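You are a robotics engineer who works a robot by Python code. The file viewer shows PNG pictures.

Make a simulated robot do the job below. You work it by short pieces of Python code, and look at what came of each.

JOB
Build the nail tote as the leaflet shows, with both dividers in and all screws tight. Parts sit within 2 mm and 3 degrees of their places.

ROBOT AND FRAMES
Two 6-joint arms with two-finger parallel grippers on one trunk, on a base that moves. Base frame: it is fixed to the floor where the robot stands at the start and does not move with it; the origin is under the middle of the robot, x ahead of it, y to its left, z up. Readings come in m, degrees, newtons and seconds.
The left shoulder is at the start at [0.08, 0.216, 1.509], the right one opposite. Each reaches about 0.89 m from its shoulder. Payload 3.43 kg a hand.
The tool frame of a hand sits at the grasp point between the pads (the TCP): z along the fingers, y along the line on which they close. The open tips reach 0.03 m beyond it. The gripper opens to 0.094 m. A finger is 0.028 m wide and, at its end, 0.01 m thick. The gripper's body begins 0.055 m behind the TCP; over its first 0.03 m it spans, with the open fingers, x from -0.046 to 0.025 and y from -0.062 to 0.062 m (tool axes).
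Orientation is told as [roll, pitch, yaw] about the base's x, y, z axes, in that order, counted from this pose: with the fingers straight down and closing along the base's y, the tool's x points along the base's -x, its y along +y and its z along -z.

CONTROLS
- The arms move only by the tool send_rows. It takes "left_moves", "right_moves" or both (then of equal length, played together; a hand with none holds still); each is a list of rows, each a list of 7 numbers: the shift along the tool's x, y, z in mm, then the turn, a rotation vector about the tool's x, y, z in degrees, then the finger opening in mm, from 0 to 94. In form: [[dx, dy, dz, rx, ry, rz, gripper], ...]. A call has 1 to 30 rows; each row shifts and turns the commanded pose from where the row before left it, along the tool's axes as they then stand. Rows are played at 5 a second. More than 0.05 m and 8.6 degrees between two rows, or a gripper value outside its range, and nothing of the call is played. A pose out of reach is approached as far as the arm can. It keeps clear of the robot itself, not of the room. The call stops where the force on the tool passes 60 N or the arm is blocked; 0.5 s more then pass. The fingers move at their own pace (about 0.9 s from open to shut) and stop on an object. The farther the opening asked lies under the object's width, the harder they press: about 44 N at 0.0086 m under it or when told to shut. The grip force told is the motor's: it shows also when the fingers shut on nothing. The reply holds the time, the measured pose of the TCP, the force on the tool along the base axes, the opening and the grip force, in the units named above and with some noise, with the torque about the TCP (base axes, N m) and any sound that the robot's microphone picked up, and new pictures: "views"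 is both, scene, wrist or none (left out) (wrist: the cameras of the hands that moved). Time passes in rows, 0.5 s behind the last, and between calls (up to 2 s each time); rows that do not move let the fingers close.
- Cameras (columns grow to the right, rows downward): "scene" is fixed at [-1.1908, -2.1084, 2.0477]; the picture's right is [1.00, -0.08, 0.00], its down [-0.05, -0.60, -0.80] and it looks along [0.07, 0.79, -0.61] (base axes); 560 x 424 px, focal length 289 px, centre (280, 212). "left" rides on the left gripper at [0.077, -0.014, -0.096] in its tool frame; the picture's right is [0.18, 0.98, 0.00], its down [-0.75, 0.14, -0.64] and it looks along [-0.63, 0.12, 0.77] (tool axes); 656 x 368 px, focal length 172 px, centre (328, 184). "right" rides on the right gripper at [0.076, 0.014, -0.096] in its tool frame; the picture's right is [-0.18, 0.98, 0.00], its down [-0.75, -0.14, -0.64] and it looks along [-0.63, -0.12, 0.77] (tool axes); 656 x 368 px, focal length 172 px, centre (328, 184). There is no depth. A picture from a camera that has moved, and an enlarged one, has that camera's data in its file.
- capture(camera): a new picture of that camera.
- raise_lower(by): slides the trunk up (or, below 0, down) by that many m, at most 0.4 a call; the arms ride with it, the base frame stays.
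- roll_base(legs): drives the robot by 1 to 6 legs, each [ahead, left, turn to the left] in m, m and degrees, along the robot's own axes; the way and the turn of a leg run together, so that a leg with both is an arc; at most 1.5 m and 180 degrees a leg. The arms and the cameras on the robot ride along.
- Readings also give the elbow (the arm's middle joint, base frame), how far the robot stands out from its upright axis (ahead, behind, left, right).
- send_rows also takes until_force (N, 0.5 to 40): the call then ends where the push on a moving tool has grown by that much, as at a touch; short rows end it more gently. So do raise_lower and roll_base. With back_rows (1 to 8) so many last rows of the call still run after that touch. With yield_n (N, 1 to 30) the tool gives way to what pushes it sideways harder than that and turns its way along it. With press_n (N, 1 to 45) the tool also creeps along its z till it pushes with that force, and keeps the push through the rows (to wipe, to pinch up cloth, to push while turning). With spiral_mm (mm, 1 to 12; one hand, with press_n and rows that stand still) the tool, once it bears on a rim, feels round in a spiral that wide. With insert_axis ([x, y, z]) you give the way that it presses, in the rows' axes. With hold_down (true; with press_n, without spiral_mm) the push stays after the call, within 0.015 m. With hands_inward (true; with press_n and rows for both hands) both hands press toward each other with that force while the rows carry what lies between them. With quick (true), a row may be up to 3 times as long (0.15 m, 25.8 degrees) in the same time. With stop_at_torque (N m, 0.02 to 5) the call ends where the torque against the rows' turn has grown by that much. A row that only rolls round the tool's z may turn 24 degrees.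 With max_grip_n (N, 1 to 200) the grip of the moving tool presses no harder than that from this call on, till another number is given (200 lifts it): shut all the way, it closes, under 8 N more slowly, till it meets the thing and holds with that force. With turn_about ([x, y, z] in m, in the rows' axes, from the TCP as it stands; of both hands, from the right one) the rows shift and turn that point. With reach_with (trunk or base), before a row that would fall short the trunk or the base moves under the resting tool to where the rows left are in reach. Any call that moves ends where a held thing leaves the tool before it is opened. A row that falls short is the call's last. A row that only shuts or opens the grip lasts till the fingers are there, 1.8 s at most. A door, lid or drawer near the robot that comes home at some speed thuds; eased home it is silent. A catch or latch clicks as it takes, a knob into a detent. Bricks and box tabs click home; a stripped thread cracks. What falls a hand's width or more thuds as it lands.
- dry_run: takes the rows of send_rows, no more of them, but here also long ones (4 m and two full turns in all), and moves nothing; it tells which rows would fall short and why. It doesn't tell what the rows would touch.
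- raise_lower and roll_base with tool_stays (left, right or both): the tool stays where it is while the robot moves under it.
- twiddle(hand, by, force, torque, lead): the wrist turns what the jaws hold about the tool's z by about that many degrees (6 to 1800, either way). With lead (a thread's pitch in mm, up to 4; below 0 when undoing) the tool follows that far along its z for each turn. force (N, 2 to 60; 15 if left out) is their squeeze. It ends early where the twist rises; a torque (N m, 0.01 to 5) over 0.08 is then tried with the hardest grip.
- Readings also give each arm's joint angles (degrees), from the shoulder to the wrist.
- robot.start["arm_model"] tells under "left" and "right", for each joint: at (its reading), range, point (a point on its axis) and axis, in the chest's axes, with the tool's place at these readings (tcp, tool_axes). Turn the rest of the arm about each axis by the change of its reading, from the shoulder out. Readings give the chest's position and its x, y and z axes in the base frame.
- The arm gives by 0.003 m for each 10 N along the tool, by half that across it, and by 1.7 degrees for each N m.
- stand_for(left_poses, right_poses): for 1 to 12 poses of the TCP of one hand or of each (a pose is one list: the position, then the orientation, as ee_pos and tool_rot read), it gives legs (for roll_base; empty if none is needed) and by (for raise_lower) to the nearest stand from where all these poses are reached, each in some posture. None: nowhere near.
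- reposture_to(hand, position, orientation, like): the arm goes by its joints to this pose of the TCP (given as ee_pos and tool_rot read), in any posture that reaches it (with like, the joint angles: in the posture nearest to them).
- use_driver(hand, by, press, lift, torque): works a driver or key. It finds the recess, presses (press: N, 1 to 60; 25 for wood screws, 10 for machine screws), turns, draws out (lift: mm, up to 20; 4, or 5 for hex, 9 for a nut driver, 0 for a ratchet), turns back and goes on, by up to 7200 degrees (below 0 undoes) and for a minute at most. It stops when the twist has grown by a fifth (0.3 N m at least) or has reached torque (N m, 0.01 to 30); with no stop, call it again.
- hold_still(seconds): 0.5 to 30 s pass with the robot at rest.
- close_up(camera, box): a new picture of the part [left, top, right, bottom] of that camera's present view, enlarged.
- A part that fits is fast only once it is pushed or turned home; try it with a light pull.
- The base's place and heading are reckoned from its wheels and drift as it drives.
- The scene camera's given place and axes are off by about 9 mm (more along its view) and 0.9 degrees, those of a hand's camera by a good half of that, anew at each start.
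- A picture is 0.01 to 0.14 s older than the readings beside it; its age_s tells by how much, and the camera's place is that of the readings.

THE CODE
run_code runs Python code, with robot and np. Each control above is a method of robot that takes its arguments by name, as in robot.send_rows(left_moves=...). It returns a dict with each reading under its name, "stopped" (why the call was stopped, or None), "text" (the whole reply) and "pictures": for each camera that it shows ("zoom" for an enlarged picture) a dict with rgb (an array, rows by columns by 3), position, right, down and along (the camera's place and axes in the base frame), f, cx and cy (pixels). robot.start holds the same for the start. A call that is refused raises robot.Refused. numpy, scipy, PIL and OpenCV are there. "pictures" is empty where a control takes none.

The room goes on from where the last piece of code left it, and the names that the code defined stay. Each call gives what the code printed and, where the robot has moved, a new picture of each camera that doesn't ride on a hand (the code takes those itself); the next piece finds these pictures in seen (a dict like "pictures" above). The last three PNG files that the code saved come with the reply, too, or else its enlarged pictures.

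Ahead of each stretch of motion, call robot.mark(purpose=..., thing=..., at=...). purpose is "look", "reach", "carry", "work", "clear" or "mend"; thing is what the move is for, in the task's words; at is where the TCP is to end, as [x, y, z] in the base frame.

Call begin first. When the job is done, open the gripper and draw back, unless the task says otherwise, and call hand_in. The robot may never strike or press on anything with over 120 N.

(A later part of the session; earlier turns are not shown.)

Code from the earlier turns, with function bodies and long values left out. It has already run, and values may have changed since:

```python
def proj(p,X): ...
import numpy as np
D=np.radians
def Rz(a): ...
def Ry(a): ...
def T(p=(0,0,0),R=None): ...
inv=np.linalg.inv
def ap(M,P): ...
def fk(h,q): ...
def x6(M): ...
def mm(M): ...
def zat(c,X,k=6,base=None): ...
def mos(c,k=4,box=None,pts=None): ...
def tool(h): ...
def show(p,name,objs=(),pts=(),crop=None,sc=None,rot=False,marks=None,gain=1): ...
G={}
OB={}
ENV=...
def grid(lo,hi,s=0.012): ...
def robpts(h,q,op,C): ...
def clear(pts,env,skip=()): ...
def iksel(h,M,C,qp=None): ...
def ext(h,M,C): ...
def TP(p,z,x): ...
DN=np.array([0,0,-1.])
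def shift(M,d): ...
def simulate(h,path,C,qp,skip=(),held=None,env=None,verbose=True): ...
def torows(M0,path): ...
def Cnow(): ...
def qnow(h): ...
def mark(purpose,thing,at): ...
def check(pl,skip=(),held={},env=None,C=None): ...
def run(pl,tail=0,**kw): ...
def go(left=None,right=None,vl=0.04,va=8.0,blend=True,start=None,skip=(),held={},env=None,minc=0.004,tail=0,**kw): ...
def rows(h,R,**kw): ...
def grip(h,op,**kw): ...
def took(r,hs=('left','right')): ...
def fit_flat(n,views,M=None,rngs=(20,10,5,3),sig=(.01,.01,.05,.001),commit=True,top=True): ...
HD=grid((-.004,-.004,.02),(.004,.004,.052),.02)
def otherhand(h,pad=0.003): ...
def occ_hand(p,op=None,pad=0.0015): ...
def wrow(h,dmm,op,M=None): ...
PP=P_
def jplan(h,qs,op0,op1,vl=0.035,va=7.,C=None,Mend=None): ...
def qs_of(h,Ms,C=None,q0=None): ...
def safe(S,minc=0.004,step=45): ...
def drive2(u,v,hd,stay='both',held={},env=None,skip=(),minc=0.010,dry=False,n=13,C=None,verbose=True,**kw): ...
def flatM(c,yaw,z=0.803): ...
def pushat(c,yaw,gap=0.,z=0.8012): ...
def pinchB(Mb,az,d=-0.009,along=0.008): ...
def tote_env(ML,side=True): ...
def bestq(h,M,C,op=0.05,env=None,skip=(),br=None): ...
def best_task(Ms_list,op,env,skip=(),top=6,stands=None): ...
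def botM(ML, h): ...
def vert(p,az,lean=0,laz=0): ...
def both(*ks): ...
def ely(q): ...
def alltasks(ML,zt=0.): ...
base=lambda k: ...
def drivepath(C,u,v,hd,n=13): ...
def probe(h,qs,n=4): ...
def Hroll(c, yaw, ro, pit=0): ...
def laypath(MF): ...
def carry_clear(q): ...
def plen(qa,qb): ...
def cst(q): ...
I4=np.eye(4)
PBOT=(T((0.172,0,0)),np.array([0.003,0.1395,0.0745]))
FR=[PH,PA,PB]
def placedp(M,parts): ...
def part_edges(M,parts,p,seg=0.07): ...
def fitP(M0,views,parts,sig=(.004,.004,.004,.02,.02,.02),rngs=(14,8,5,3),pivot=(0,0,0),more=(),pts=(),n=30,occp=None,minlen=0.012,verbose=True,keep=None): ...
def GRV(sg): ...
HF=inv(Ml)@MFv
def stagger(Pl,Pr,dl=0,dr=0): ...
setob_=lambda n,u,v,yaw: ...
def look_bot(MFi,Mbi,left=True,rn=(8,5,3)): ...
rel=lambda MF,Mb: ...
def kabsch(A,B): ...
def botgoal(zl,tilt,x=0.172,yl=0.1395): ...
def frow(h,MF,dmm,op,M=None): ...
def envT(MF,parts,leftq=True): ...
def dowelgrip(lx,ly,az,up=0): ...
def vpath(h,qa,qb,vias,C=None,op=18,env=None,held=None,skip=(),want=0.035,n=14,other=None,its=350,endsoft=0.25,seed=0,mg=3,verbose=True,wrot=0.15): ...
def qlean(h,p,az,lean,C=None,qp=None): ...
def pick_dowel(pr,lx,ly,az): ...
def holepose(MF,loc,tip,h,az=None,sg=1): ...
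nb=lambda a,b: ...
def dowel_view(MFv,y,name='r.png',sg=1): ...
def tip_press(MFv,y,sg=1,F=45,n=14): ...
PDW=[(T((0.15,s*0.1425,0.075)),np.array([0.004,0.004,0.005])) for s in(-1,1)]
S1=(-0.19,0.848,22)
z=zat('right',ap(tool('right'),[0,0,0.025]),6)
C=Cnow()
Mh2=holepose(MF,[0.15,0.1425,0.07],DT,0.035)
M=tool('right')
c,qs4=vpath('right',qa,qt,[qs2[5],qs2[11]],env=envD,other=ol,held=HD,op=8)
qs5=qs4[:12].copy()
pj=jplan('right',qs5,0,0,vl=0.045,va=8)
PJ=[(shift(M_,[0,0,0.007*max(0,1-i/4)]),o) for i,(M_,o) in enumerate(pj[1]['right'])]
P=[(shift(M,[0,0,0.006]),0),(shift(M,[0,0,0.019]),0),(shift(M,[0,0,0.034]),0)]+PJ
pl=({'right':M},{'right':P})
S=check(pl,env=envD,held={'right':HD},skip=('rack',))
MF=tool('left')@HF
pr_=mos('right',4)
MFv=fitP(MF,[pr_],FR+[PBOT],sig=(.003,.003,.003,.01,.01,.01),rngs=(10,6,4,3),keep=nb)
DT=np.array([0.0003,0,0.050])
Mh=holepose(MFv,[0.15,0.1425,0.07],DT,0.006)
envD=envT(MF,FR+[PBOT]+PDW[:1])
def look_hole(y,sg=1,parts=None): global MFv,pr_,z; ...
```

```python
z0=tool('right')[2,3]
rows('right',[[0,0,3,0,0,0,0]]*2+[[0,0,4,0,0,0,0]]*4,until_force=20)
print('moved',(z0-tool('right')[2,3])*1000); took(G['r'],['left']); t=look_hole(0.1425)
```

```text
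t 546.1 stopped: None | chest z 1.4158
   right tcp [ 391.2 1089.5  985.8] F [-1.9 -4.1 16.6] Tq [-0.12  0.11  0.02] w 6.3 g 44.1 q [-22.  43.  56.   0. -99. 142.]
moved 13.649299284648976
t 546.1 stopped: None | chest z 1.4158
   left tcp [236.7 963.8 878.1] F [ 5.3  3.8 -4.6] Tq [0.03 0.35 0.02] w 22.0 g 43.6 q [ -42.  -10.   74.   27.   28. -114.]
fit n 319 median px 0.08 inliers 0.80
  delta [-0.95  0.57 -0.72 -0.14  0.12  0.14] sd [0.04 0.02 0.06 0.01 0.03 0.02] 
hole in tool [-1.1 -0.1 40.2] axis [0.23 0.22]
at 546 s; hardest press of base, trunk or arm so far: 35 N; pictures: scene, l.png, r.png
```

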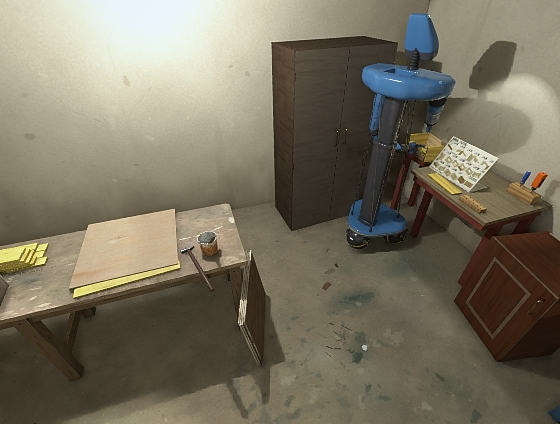

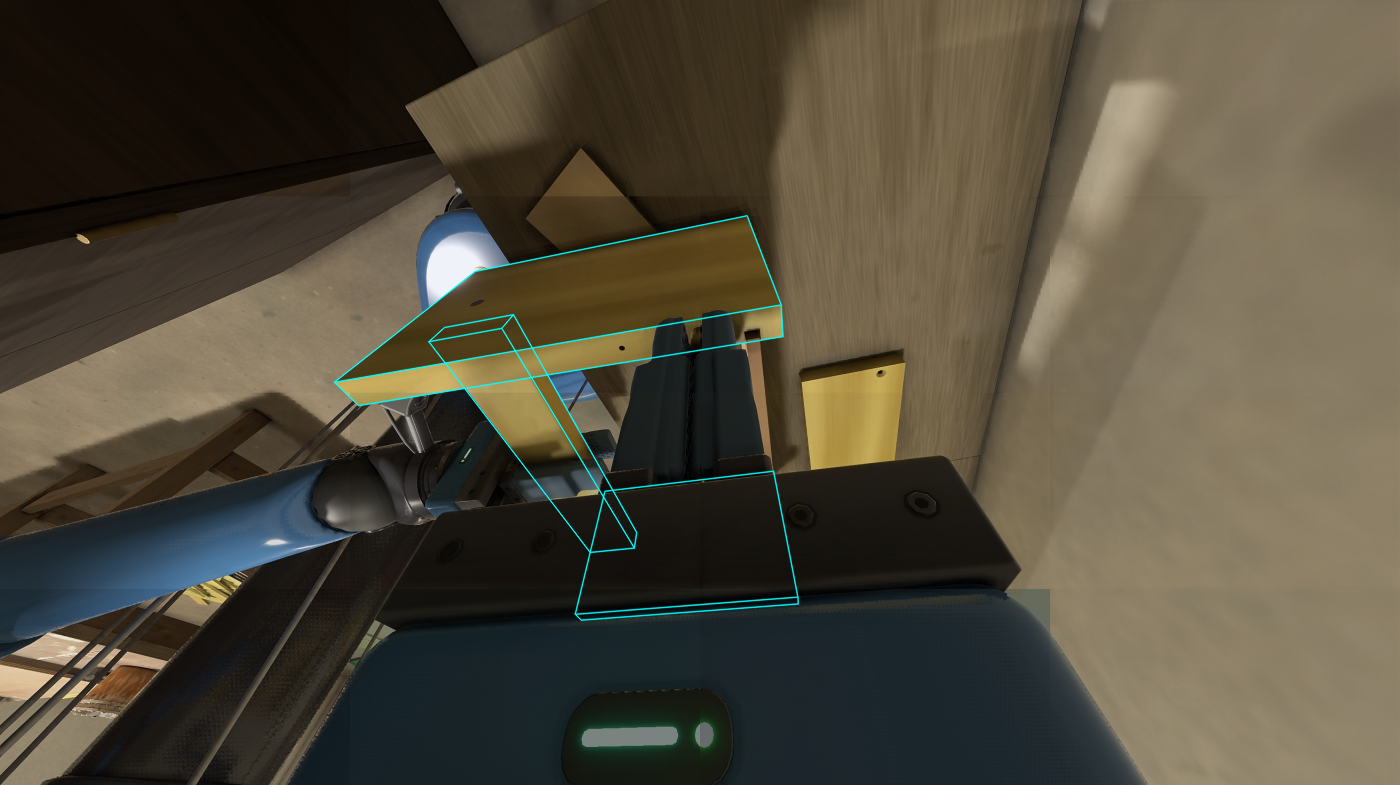

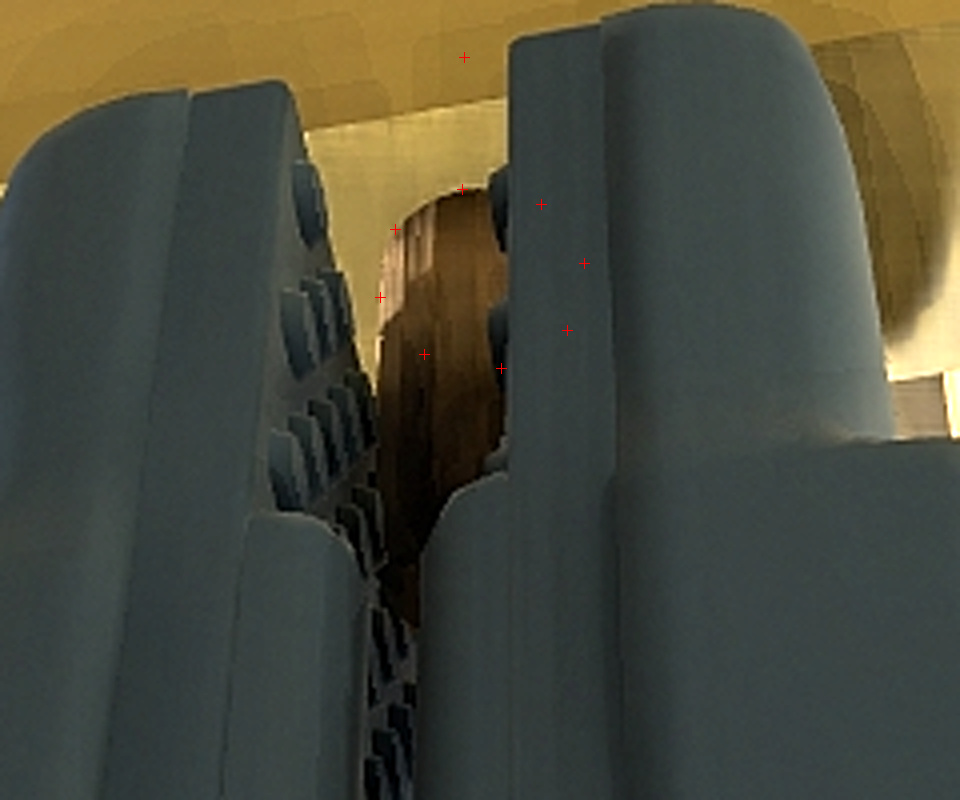

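```python
rows('right',[[0,0,-8,0,0,0,0],[0,0,0,0,0,0,14],[0,0,-15,0,0,0,14]])
t=look_hole(0.1425); z=dowel_view(MFv,0.1425)
```

```text
t 547.6 stopped: None | chest z 1.4147
   right tcp [ 392.4 1089.6 1001.4] F [-0.8 -0.2  1. ] Tq [-0.05 -0.02 -0.02] w 14.2 g 0.0 q [ -22.   43.   59.    0. -102.  142.]
fit n 334 median px 0.09 inliers 0.82
  delta [0.19 0.54 0.95 0.   0.05 0.14] sd [0.04 0.02 0.06 0.01 0.03 0.01] 
hole in tool [-1.9 -0.7 54.9] axis [ 0.13 -0.05]
at 548 s; hardest press of base, trunk or arm so far: 35 N; pictures: scene, l.png, r.png
```

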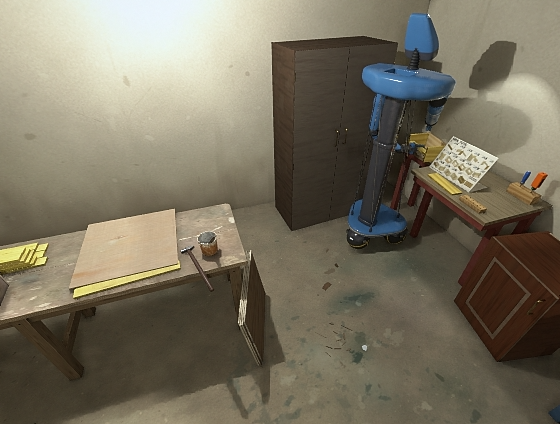

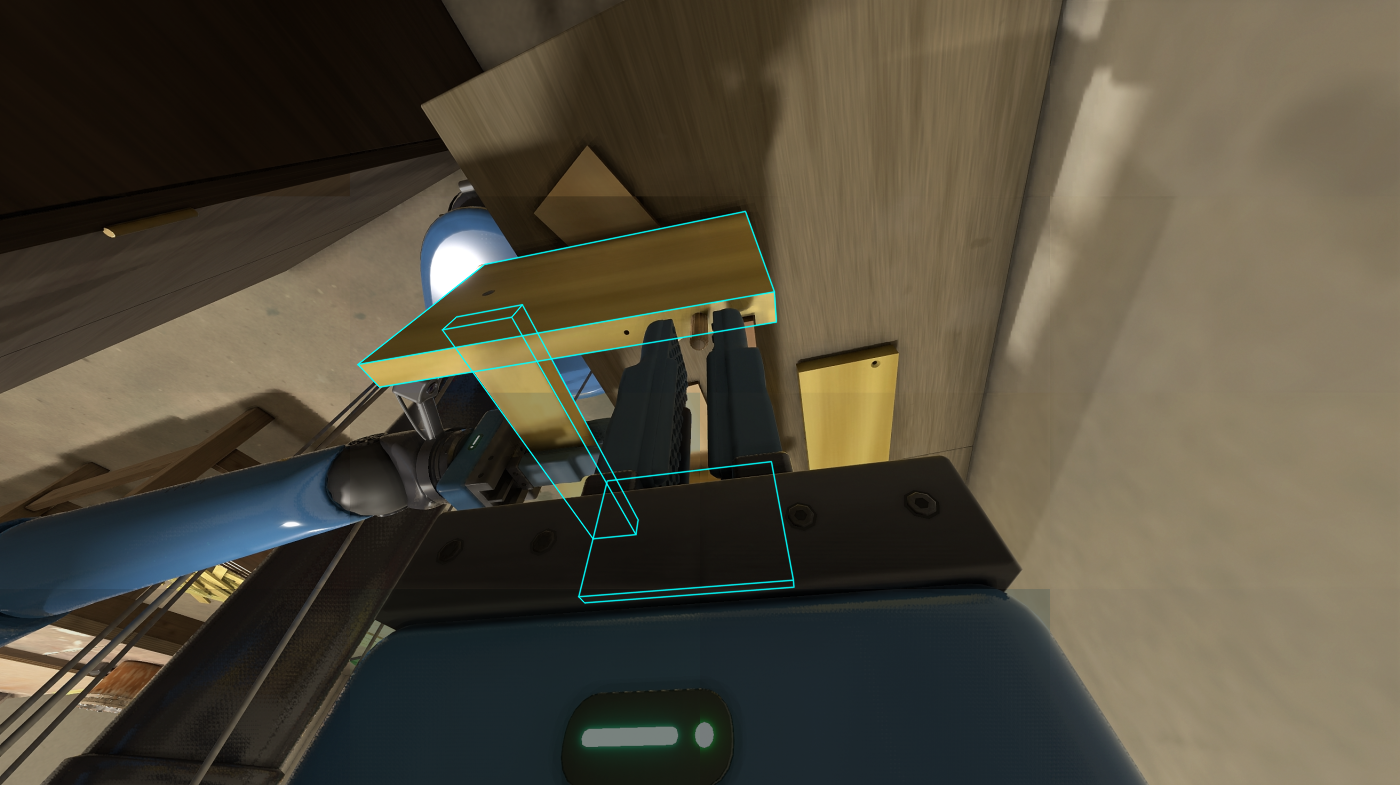

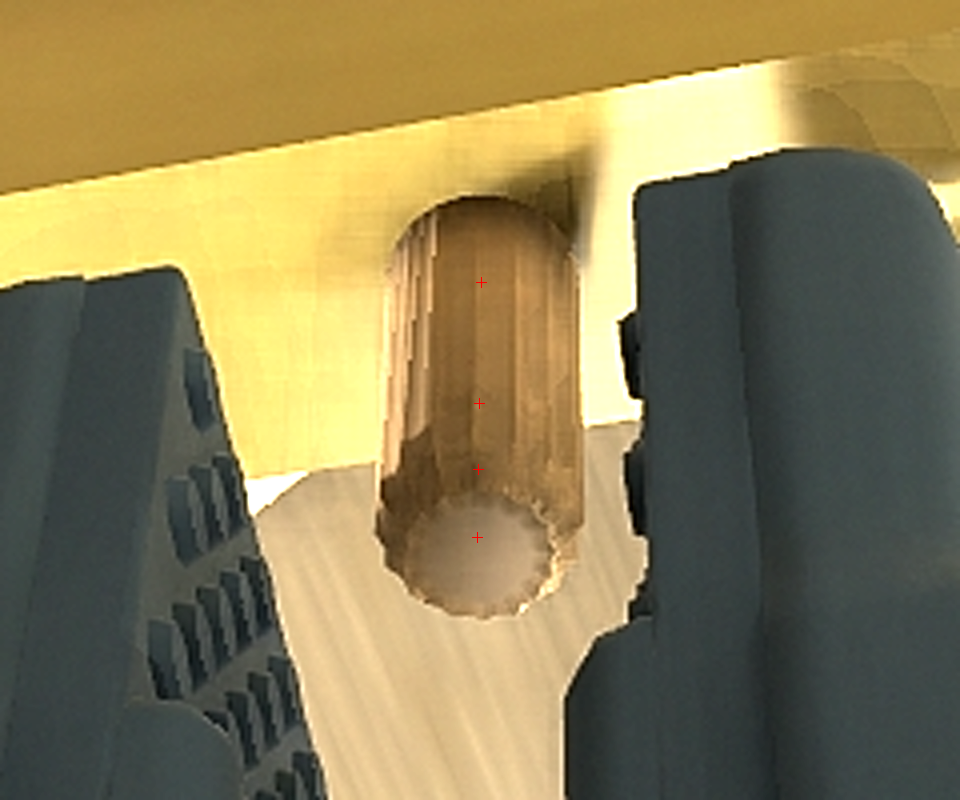

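```python
tip_press(MFv,0.1425,n=16)
MFp=tool('left')@HF; PP('MF',MFp); print('tip height over edge',ap(inv(MFp),ap(tool('right'),[0,0.008,0.03]))*1000)
mark('clear','dowel',shift(tool('right'),[0,0,0.014]))
rows('right',[[0,0,-14,0,0,0,6],[0,0,-14,0,0,0,10],[0,5,-10,0,0,0,22]])
t=look_hole(0.1425); z=dowel_view(MFv,0.1425); PP('MF',tool('left')@HF)
```

```text
top in tool [-1.9 -0.7 36.9]
t 548.5 stopped: None | chest z 1.4148
   right tcp [ 383.3 1089.5  998.7] F [ 0.1  0.3 -0.1] Tq [0.01 0.01 0.  ] w 6.4 g 0.1 q [ -22.   42.   61.    0. -103.  142.]
t 551.9 stopped: None | chest z 1.4153
   right tcp [ 383.7 1089.   984. ] F [-3.1 -7.  44.8] Tq [-0.35 -0.27  0.05] w 6.3 g 0.1 q [-22.  42.  58.  -0. -99. 142.]
moved 14.70816047297918
t 551.9 stopped: None | chest z 1.4153
   left tcp [236.8 964.6 879.1] F [ 9.3  7.7 -3.1] Tq [ 0.02  0.74 -0.03] w 22.0 g 43.7 q [ -42.  -10.   74.   27.   27. -114.]
MF p [222.8 967.9 879.6] x [ 0.99  -0.139 -0.014] y [ 0.139  0.99  -0.005] z [0.015 0.003 1.   ]
tip height over edge [150.0355 142.0015  77.5192]
t 553.3 stopped: None | chest z 1.4144
   right tcp [ 386.9 1088.9  999.1] F [-0.2 -0.6  0.1] Tq [-0.02  0.04 -0.01] w 22.1 g 0.0 q [ -22.   43.   60.    0. -102.  142.]
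fit n 338 median px 0.10 inliers 0.85
  delta [-1.07 -0.7  -0.   -0.12  0.34  0.15] sd [0.04 0.02 0.06 0.01 0.03 0.01] 
hole in tool [-1.3  3.2 52.8] axis [ 0.12 -0.01]
MF p [221.3 967.5 878.1] x [ 0.99  -0.143 -0.004] y [ 0.143  0.99  -0.   ] z [ 0.004 -0.     1.   ]
at 553 s; hardest press of base, trunk or arm so far: 35 N; pictures: scene, l.png, r.png
```

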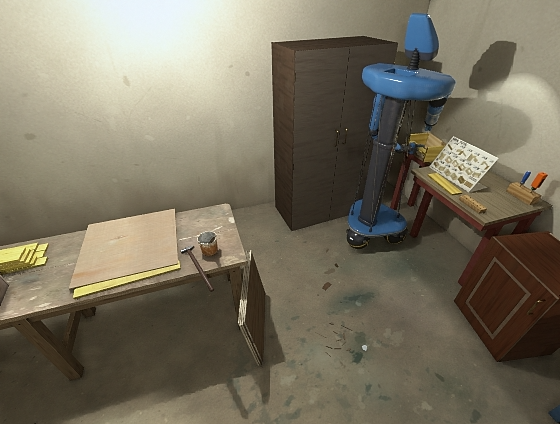

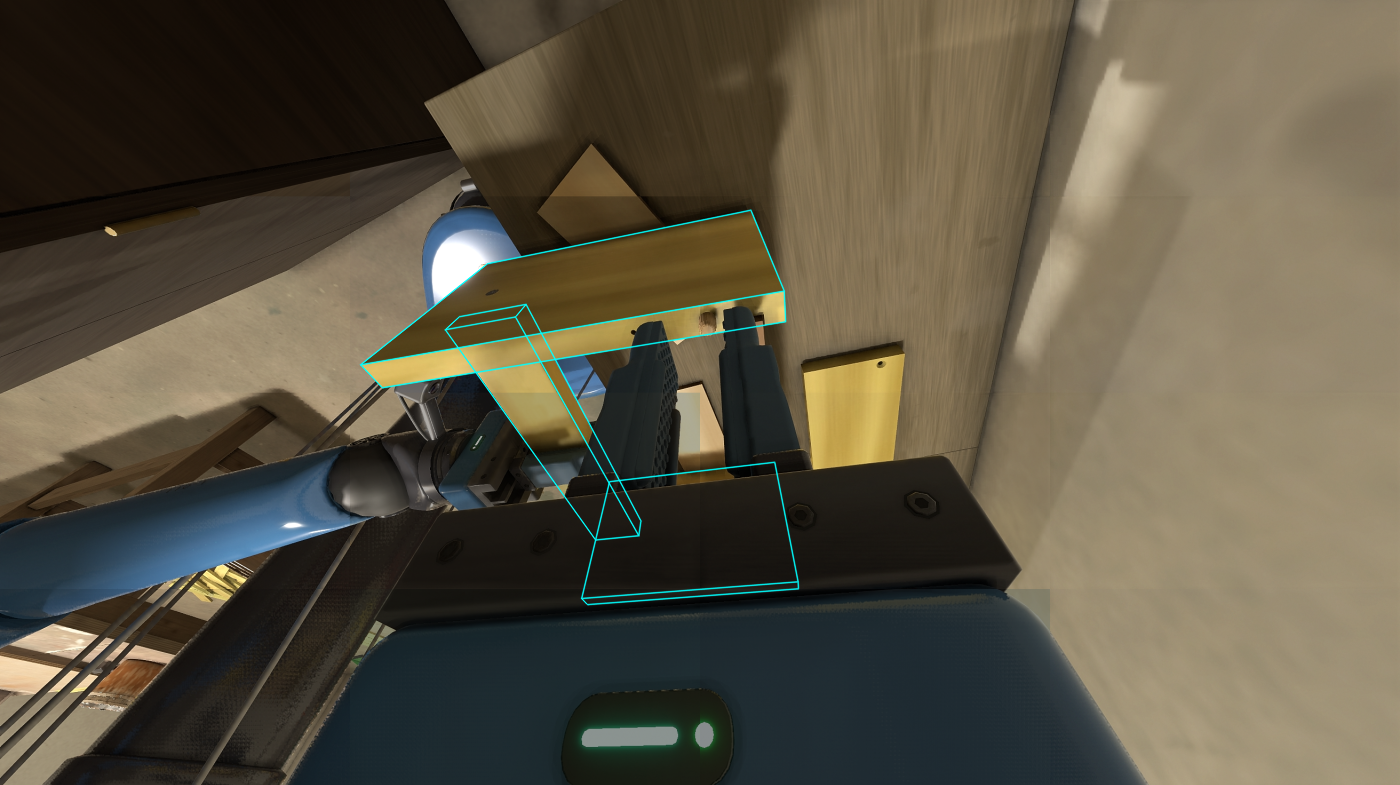

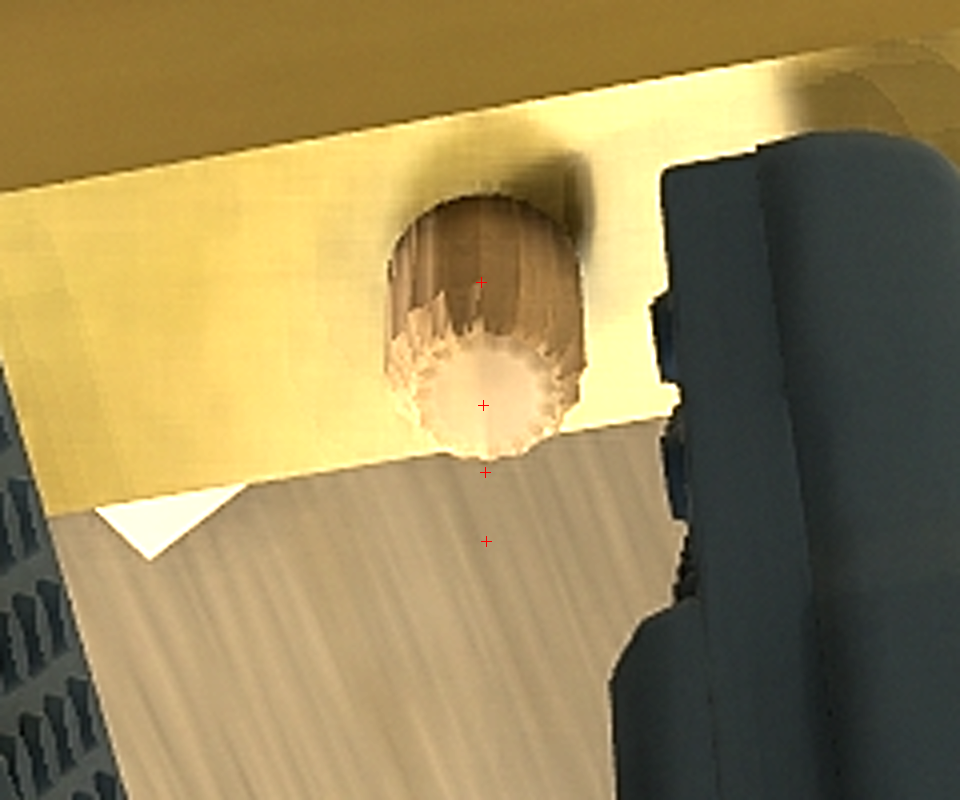

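```python
MF=tool('left')@HF; C=Cnow(); envD=envT(MF,FR+[PBOT]+PDW)
pr_['occ']=occ_hand(pr_)+placedp(MFv,FR+[PBOT])
M2=fit_flat('side2',[pr_],top=False,commit=False,rngs=(8,5,3),sig=(.003,.003,.01,.001)); MS=OB['side2'][0]; hsS=np.array([0.045,0.15,0.0075])
def sidegrip(MS,lean,dy=0.,sx=1,tipz=0.002):
    y=MS[:3,1]; z=DN*np.cos(D(lean))-y*np.sin(D(lean)); P=ap(MS,[0,dy,-0.0075+tipz+0.014*abs(np.sin(D(lean)))])
    return TP(P-z*0.03,z,sx*y)
def sidegoal(MF,gap=0.,sg=1): return MF@T((0.14,0,sg*(0.0775+gap)),Rz(180) if sg>0 else Ry(180))
for lean in(0,8,15,22):
  for dy in(0,0.025):
    Mg_=sidegrip(MS,lean,dy); HS=inv(Mg_)@MS
    b=bestq('right',Mg_,C,0.094,envD,skip=(('fing','b1'),('fing','b2'),'side2'),br=-1); Mp=sidegoal(MF,0.04)@inv(HS); b2=bestq('right',Mp,C,0.09,envD,br=-1)
    print(lean,dy,round(ext('right',Mg_,C),3),b and (np.round(b[0]),round(b[1]),b[2]),'| place',b2 and (np.round(b2[0]),round(b2[1]),b2[2]))
```

```text
fit n 65 median px 0.22 inliers 0.88
side2 [470.97 789.4  808.2    0.     0.    -4.08] moved [-1.54  1.33 -0.23  0.48] sd [0.19 0.27 0.08 0.34]
0 0 0.642 (array([ 10.,  29.,  53.,   0., -82., 106.]), 33, (-0.0278, ('fore', 'leaf'))) | place None
0 0.025 0.648 (array([  7.,  31.,  50.,   0., -81., 109.]), 34, (-0.0107, ('fore', 'leaf'))) | place None
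8 0 0.65 (array([  6.,  32.,  49.,  -8., -83., 110.]), 32, (-0.0052, ('fore', 'leaf'))) | place None
8 0.025 0.658 (array([  4.,  34.,  44.,  -7., -82., 113.]), 33, (0.0105, ('fore', 'leaf'))) | place None
15 0 0.661 (array([  4.,  35.,  42., -14., -83., 115.]), 32, (0.0123, ('fore', 'leaf'))) | place (array([  -6.,   19.,  103.,   13., -113.,  -48.]), 2, (0.0388, ('fing', 't3')))
15 0.025 0.669 (array([  1.,  38.,  36., -14., -81., 117.]), 34, (0.0258, ('fing', 't1'))) | place (array([  -4.,   17.,  106.,   14., -114.,  -50.]), 1, (0.0388, ('fing', 't3')))
22 0 0.674 (array([  1.,  40.,  32., -20., -82., 119.]), 30, (0.0254, ('fing', 't1'))) | place (array([  -3.,   16.,  106.,   19., -108.,  -48.]), 7, (0.0388, ('fing', 't3')))
22 0.025 0.683 (array([ -1.,  47.,  18., -20., -76., 124.]), 16, (0.0263, ('body', 't1'))) | place (array([  -0.,   14.,  109.,   20., -110.,  -50.]), 5, (0.0376, ('cam', 'leaf')))
at 553 s; hardest press of base, trunk or arm so far: 35 N; pictures: none, as the robot has not moved
```

```python
MS=T((0.4718,0.7886,0.8075),Rz(-3.9)); OB['side2']=(MS,hsS); ENV['side2']=OB['side2']; envD=envT(MF,FR+[PBOT]+PDW)
LEAN,DY=18,0.014
Mg_=sidegrip(MS,LEAN,DY); HS=inv(Mg_)@MS
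SP=np.vstack([grid((-.045,-.15,-.0075),(.045,.15,-.0075),0.03),grid((-.045,-.15,.0075),(.045,.15,.0075),0.045)]); HSp=ap(HS,SP)
Mpre=shift(Mg_,[0,0,0.028]); sk=(('fing','b1'),('fing','b2'))
for M_ in(Mpre,Mg_): q=iksel('right',M_,C,qnow('right')); P_=robpts('right',q,0.094,C); print(np.round(q),round(ext('right',M_,C),3),[(k,clear({k:v},envD,sk+('side2',))) for k,v in P_.items()])
qa=iksel('right',tool('right'),C,qnow('right')); qb=iksel('right',Mpre,C,qa)
c,qs6=vpath('right',qa,qb,[qa+(qb-qa)*t+[0,0,6,0,0,0] for t in(0.33,0.67)],env=envD,op=80,want=0.03,its=210)
pj=jplan('right',qs6,30,94,vl=0.04,va=7); S=check(pj,env=envD)
print([(np.round(M_[:3,3],2).tolist(),clear(robpts('right',q,o/1000,C),envD)) for q,(M_,o) in zip(S['right']['qs'],pj[1]['right'])])
envC={k:v for k,v in envD.items() if k!='side2'}
Ml_=shift(Mg_,[0,0,0.03]); Mp=sidegoal(MF,0.035)@inv(HS); qa2=iksel('right',Ml_,C,qb); qb2=bestq('right',Mp,C,0.09,envC,br=-1)[0]
def sq(p,yaw,qp): return iksel('right',T(p,Rz(yaw))@inv(HS),C,qp)
V=[sq((0.475,0.82,0.96),0,qa2)]; V.append(sq((0.44,0.88,1.01),85,V[0])); print(np.round(V))
c,qs7=vpath('right',qa2,qb2,V,env=envC,held=HSp,op=90,want=0.03,n=18,its=420)
for q in qs7: M_=C@fk('right',q)[3]; print(np.round(q),np.round((M_@HS)[:3,3],3),np.round((M_@HS)[:3,2],2),clear({**robpts('right',q,0.09,C),'held':(ap(M_,HSp),0)},envC))
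```

```text
[  1.  36.  46. -16. -89. 116.] 0.655 [('upper', (0.0891, ('upper', 'leaf'))), ('fore', (0.0301, ('fore', 'leaf'))), ('wrist', (0.0901, ('wrist', 't3'))), ('neck', (0.0529, ('neck', 't3'))), ('body', (0.0262, ('body', 't1'))), ('cam', (0.0827, ('cam', 't3'))), ('fing', (0.0247, ('fing', 't1')))]
[  1.  39.  35. -16. -82. 118.] 0.671 [('upper', (0.0859, ('upper', 'leaf'))), ('fore', (0.0304, ('fore', 'leaf'))), ('wrist', (0.0703, ('wrist', 't3'))), ('neck', (0.0496, ('neck', 't3'))), ('body', (0.0259, ('body', 't1'))), ('cam', (0.0828, ('cam', 't3'))), ('fing', (0.0248, ('fing', 't1')))]
vpath cost 0.465 ends 0.020 0.015
right 11 rows; margin 10.8 (2, array([ -12.,   42.,   65.,    6., -104.,  137.])) max step 4 ext 0.655 clear (0.0151, ('fing', 'side2'), 10) end q [  1.  36.  46. -16. -89. 116.]
   arms apart (0.1653, ('fing', 'fing'), 0)
[([0.4, 1.08, 1.01], (0.0185, ('fing', 't5'))), ([0.42, 1.05, 1.02], (0.0321, ('fing', 't5'))), ([0.45, 1.02, 1.02], (0.0393, ('fing', 't3'))), ([0.47, 0.99, 1.01], (0.0417, ('fing', 't3'))), ([0.48, 0.96, 0.99], (0.0431, ('fing', 't3'))), ([0.49, 0.94, 0.97], (0.0444, ('fing', 't3'))), ([0.49, 0.91, 0.94], (0.0465, ('fing', 't3'))), ([0.49, 0.89, 0.91], (0.0354, ('body', 't3'))), ([0.48, 0.86, 0.89], (0.0332, ('body', 't3'))), ([0.48, 0.83, 0.87], (0.0202, ('fing', 'side2'))), ([0.47, 0.81, 0.86], (0.0151, ('fing', 'side2')))]
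[[  -2.   36.   68.  -18. -110.  109.]
 [  -6.   20.  104.  -10. -108.   29.]]
vpath cost 0.784 ends 0.026 0.025
[  1.  35.  47. -16. -90. 116.] [0.472 0.789 0.837] [0. 0. 1.] (0.0262, ('body', 't1'))
[ -0.  36.  50. -17. -94. 117.] [0.477 0.801 0.866] [-0.01  0.01  1.  ] (0.0316, ('body', 't1'))
[ -1.  37.  54. -17. -99. 118.] [0.481 0.813 0.894] [-0.02  0.01  1.  ] (0.0393, ('fing', 't3'))
[  -2.   38.   58.  -17. -103.  118.] [0.482 0.825 0.92 ] [-0.03  0.01  1.  ] (0.0394, ('fing', 't3'))
[  -3.   37.   62.  -17. -106.  117.] [0.481 0.835 0.943] [-0.04 -0.    1.  ] (0.0373, ('fing', 't3'))
[  -4.   37.   67.  -17. -109.  115.] [0.478 0.845 0.961] [-0.05 -0.03  1.  ] (0.0383, ('held', 't3'))
[  -5.   35.   73.  -16. -110.  111.] [0.474 0.852 0.974] [-0.07 -0.06  1.  ] (0.0304, ('held', 't3'))
[  -5.   32.   80.  -15. -111.  105.] [0.468 0.858 0.983] [-0.08 -0.1   0.99] (0.0313, ('held', 't3'))
[  -5.   29.   87.  -13. -110.   97.] [0.461 0.862 0.988] [-0.09 -0.15  0.98] (0.0317, ('fing', 't3'))
[  -5.   25.   94.  -11. -109.   88.] [0.452 0.866 0.994] [-0.09 -0.19  0.98] (0.0314, ('fing', 't3'))
[  -5.   21.  101.   -9. -108.   77.] [0.442 0.87  0.999] [-0.09 -0.22  0.97] (0.0333, ('fing', 't3'))
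[  -5.   18.  106.   -7. -107.   64.] [0.431 0.875 1.004] [-0.07 -0.23  0.97] (0.0363, ('fing', 't3'))
[  -5.   15.  110.   -4. -106.   51.] [0.42  0.881 1.007] [-0.05 -0.22  0.97] (0.0392, ('fing', 't3'))
[  -5.   13.  113.   -1. -106.   36.] [0.41  0.891 1.009] [-0.02 -0.19  0.98] (0.0412, ('held', 't3'))
[  -5.   13.  113.    2. -106.   20.] [0.4   0.902 1.007] [ 0.01 -0.14  0.99] (0.0411, ('held', 't3'))
[  -4.   13.  112.    5. -107.    3.] [0.391 0.914 1.003] [ 0.03 -0.09  1.  ] (0.0395, ('held', 't3'))
[  -4.   14.  111.    9. -108.  -14.] [0.381 0.926 0.999] [ 0.04 -0.04  1.  ] (0.0366, ('held', 't4'))
[  -4.   15.  108.   13. -109.  -31.] [0.371 0.938 0.994] [ 0.03 -0.01  1.  ] (0.0284, ('held', 't4'))
[  -4.   16.  106.   16. -111.  -49.] [0.36  0.948 0.99 ] [ 0. -0.  1.] (0.0253, ('held', 't5'))
at 553 s; hardest press of base, trunk or arm so far: 35 N; pictures: none, as the robot has not moved
```

```python
mark('reach','front side',Mg_); run(pj)
pr_=mos('right',4); pr_['occ']=occ_hand(pr_)+placedp(MF,FR+[PBOT]); Mt=pr_['WO']@pr_['toolO']
MSv=fitP(MS,[pr_],[(I4,hsS)],sig=(.003,.001,.002,.003,.003,.01),rngs=(12,7,4,3)); show(pr_,'r.png',objs=[(MSv,hsS)]); print('tool in side',mm(inv(MSv)@Mt),mm(inv(MS)@Mpre))
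z=zat('scene',np.array([0.3,0.75,1.05]),5); show(z,'s.png')
```

```text
t 556.4 stopped: None | chest z 1.4145
   right tcp [476.1 813.3 860.2] F [0.1 0.5 0.4] Tq [0.02 0.04 0.01] w 93.6 g 0.1 q [  1.  37.  44. -16. -88. 117.]
fit n 183 median px 0.05 inliers 1.00
  delta [ 0.48 -1.56  0.09 -0.    0.03 -0.08] sd [0.02 0.21 0.04 0.02 0.09 0.01] 
tool in side [  2.07  26.55  52.64 117.52 117.48 -18.89] [  0.    23.27  55.36 117.56 117.56 -18.62]
at 556 s; hardest press of base, trunk or arm so far: 35 N; pictures: scene, r.png, s.png
```

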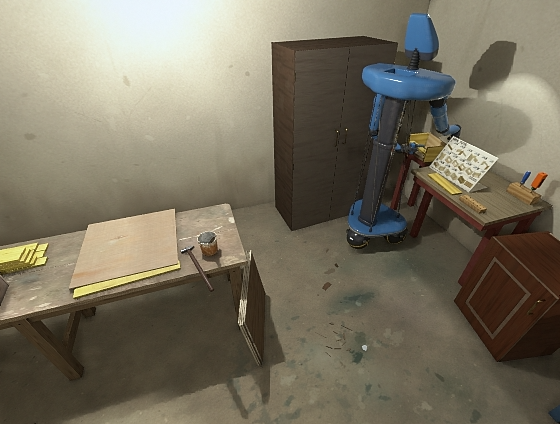

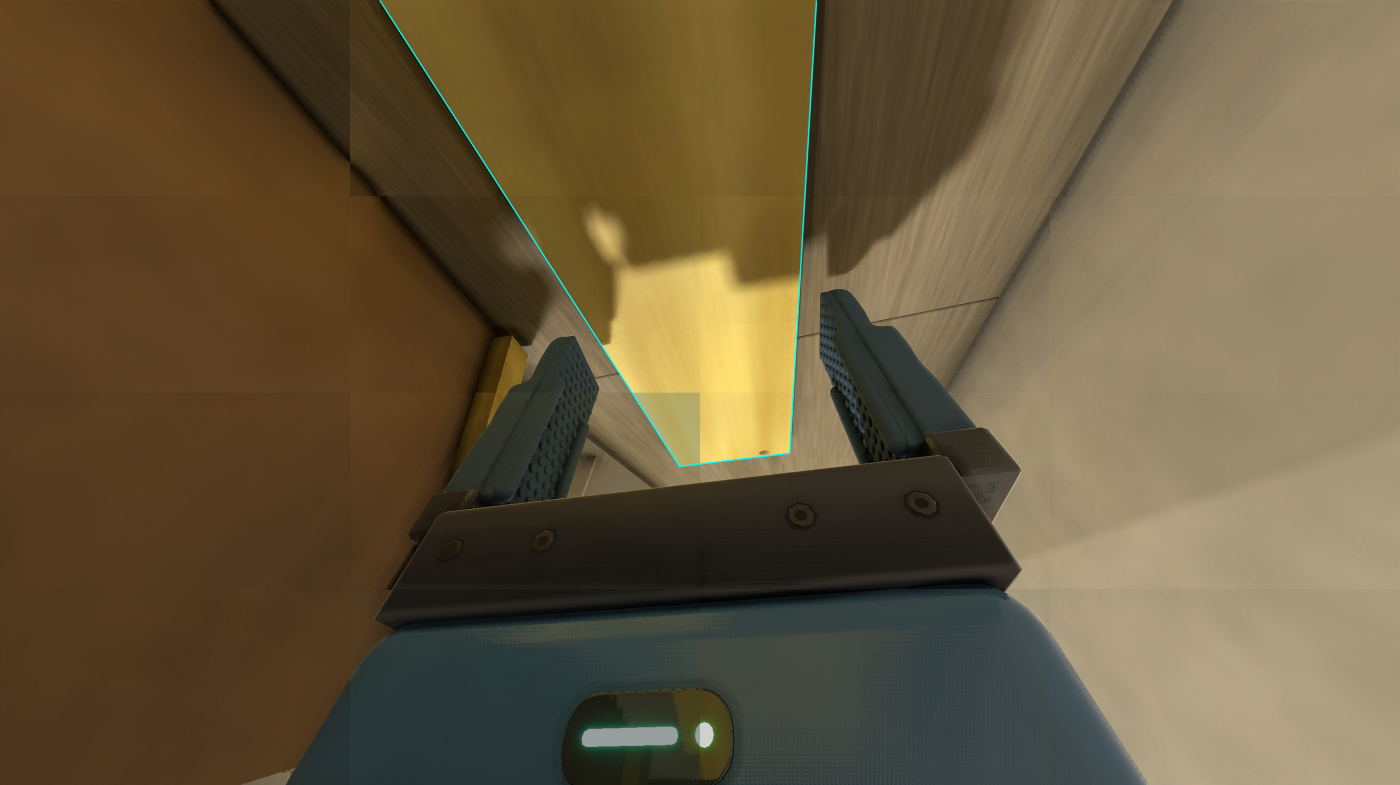

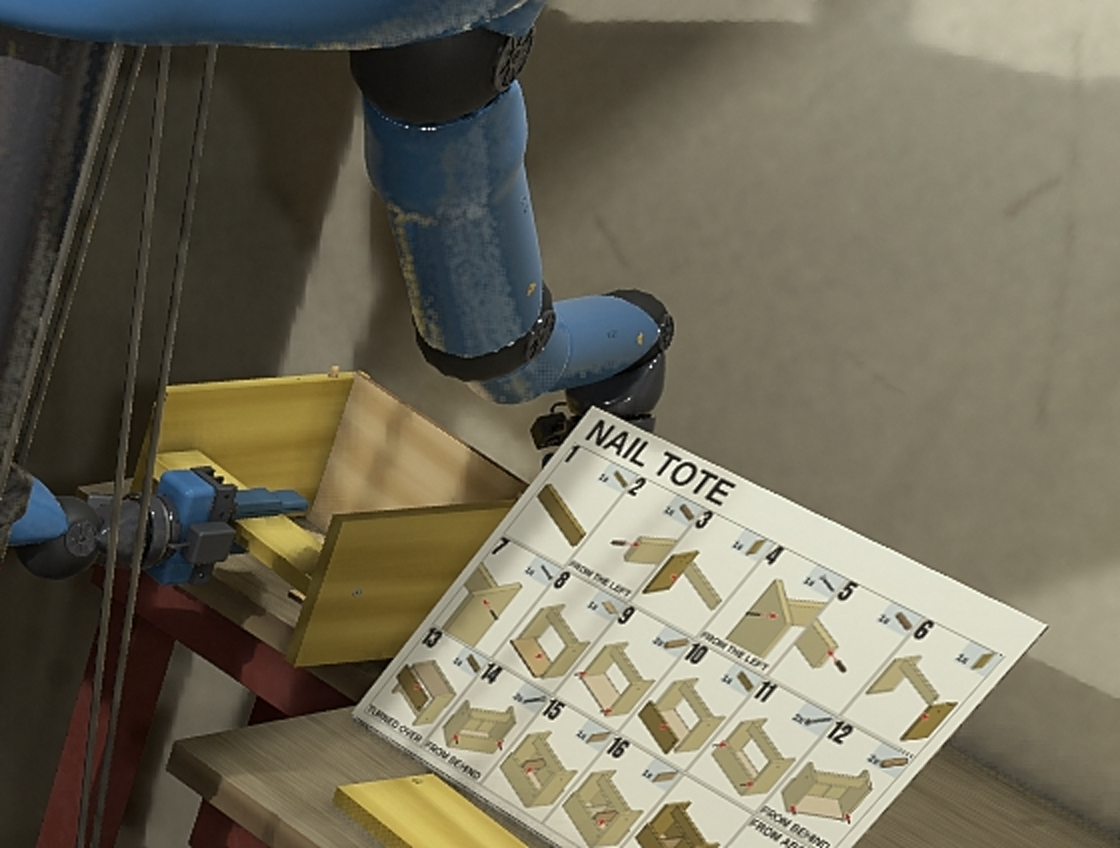

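```python
def look_side(MSi,extra=()):
    global pr_
    pr_=mos('right',4); pr_['occ']=occ_hand(pr_)+list(extra); Mt=pr_['WO']@pr_['toolO']
    MSv=fitP(MSi,[pr_],[(I4,hsS)],sig=(.003,.001,.002,.003,.003,.01),rngs=(12,7,4,3)); print('tool in side',mm(inv(MSv)@Mt)); return MSv,Mt
rows('right',[wrow('right',MSv[:3,:3]@[-1.8,-1.5,-9],94)])
MSv,Mt=look_side(MSv,placedp(MF,FR+[PBOT])); print(mm(inv(MS)@Mg_))
```

```text
t 557.2 stopped: None | chest z 1.4145
   right tcp [472.6 810.  850.6] F [-0.7 -0.4  0.3] Tq [ 0.    0.01 -0.04] w 93.6 g 0.0 q [  1.  37.  42. -16. -87. 117.]
fit n 176 median px 0.05 inliers 0.99
  delta [-1.29 -1.17 -1.72  0.03  0.02 -0.12] sd [0.02 0.21 0.03 0.02 0.08 0.01] 
tool in side [  0.08  24.2   44.7  117.54 117.46 -18.9 ]
[  0.    23.27  27.36 117.56 117.56 -18.62]
at 557 s; hardest press of base, trunk or arm so far: 35 N; pictures: scene, 3333_zoom.png, 3334_zoom.png, 3335_zoom.png
```

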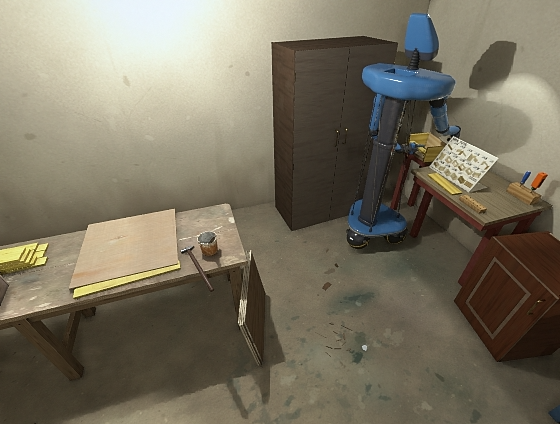

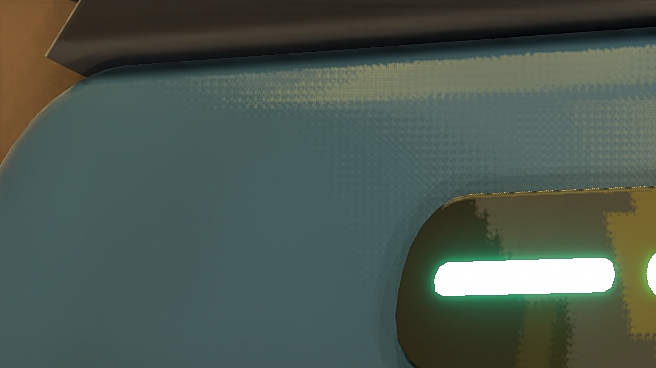

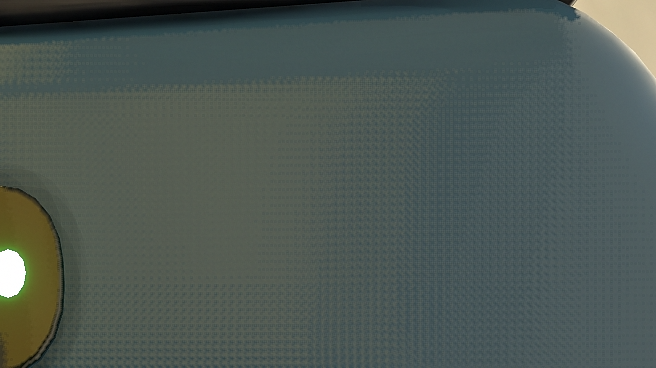

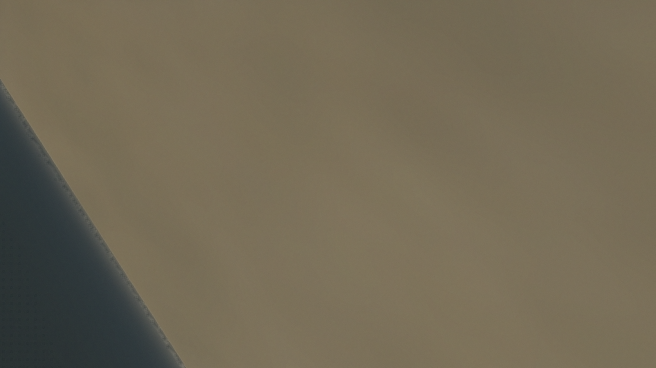

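```python
M=tool('right')
rows('right',[wrow('right',(0,0,-d),94,M) for d in(4,4,4,3,2)],until_force=5)
MSv,Mt=look_side(MSv,placedp(MF,FR+[PBOT]))
if not G['last']['stopped']:
    grip('right',0); MSv,Mt=look_side(MSv,placedp(MF,FR+[PBOT]))
show(pr_,'r.png',objs=[(MSv,hsS)])
```

```text
t 558.8 stopped: None | chest z 1.4145
   right tcp [471.8 809.4 836.1] F [ 0.1 -0.5 -0.7] Tq [0.   0.01 0.  ] w 93.6 g 0.1 q [  1.  38.  36. -17. -82. 118.]
fit n 125 median px 0.02 inliers 0.99
  delta [ 0.28  0.    1.86 -0.06  0.    0.09] sd [0.04 1.   0.05 0.02 0.17 0.01] 
tool in side [ -0.91  23.52  28.44 117.48 117.42 -18.77]
t 559.9 stopped: None | chest z 1.4145
   right tcp [472.  808.9 836.7] F [-1.  -2.   3.1] Tq [0.37 0.09 0.12] w 89.5 g 44.2 q [  1.  38.  36. -17. -82. 118.]
fit n 110 median px 0.02 inliers 1.00
  delta [-0.66 -0.    0.04  0.    0.    0.08] sd [0.04 1.   0.05 0.02 0.17 0.01] 
tool in side [ -0.01  22.99  28.9  117.53 117.38 -18.77]
at 560 s; hardest press of base, trunk or arm so far: 35 N; pictures: scene, r.png
```

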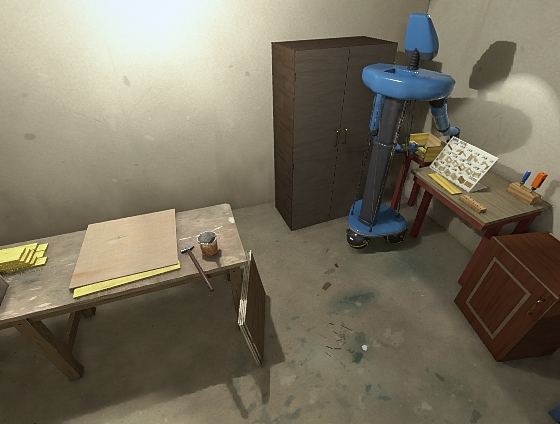

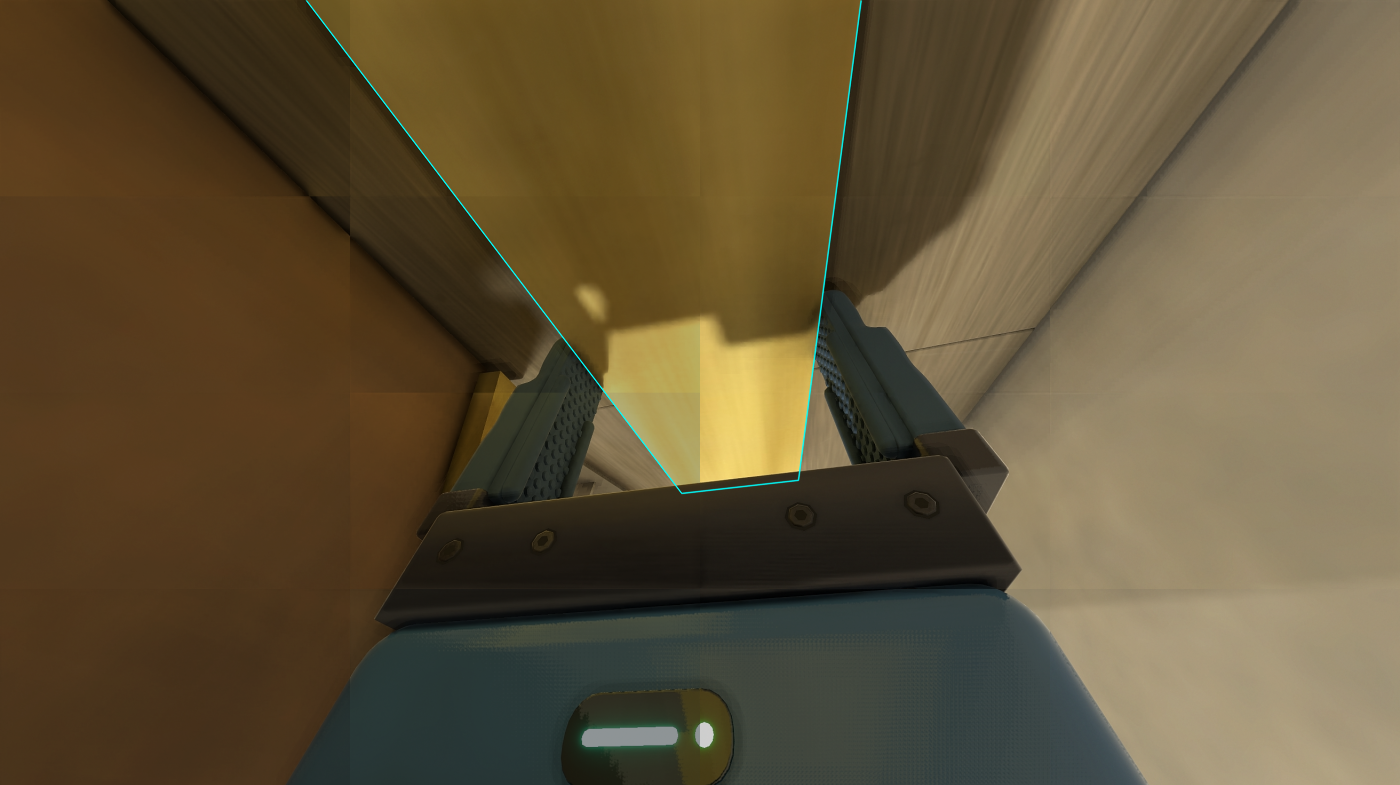

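```python
HS=inv(Mt)@MSv; HSp=ap(HS,SP); M=tool('right'); MF=tool('left')@HF; envC={k:v for k,v in envT(MF,FR+[PBOT]+PDW).items() if k!='side2'}
Mp=sidegoal(MF,0.035)@inv(HS); qb2=iksel('right',Mp,C,qs7[-1]); Q=qs7.copy(); Q+=(qb2-Q[-1])*np.linspace(0,1,len(Q))[:,None]
pj=jplan('right',Q,0,0,vl=0.03,va=7.5); P=[(shift(M,[0,0,0.005]),0),(shift(M,[0,0,0.015]),0),(C@fk('right',Q[0])[3],0)]+pj[1]['right']
pl=({'right':M},{'right':P}); S=simulate('right',[(a,90) for a,_ in P[2:]],C,qnow('right'),held=HSp,env=envC); check(pl,held={'right':HSp},env=envC)
assert S['margin']>0.5 and S['clear'][0]>0.02
print(len(P),robot.dry_run(right_moves=torows(M,P)[:30])['text'])
mark('carry','front side',sidegoal(MF)@inv(HS)); run(pl)
del ENV['side2']
MF=tool('left')@HF; MSk=tool('right')@HS
pr_=mos('right',4); pl_=mos('left',4); show(pr_,'r.png',objs=placedp(MF,FR)+[(MSk,hsS)]); show(pl_,'l.png',objs=[(MSk,hsS)])
```

```text
right 31 rows; margin 4.1 (30, array([  -4.,   16.,  106.,   16., -111.,  -49.])) max step 11 ext 0.654 clear (0.0255, ('held', 't4'), 30) end q [  -4.   16.  106.   16. -111.  -49.]
right 33 rows; margin 4.2 (32, array([  -4.,   16.,  106.,   16., -111.,  -49.])) max step 9 ext 0.666 clear (0.0051, ('held', 'b2'), 0) end q [  -4.   16.  106.   16. -111.  -49.]
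   arms apart (0.0897, ('body', 'held'), 23)
33 every row is in reach
t 563.8 stopped: None | chest z 1.4145
   right tcp [ 401.8  884.8 1035.1] F [-0.7  0.8 -1.4] Tq [0.03 0.03 0.02] w 89.5 g 44.0 q [  -6.   16.  109.   -6. -106.   57.]
t 567.3 stopped: None | chest z 1.4144
   right tcp [ 356.8  927.  1018.3] F [ 0.1  0.5 -1.4] Tq [-0.03  0.01 -0.01] w 89.5 g 44.0 q [  -4.   16.  106.   16. -111.  -49.]
at 567 s; hardest press of base, trunk or arm so far: 35 N; pictures: scene, r.png, l.png
```

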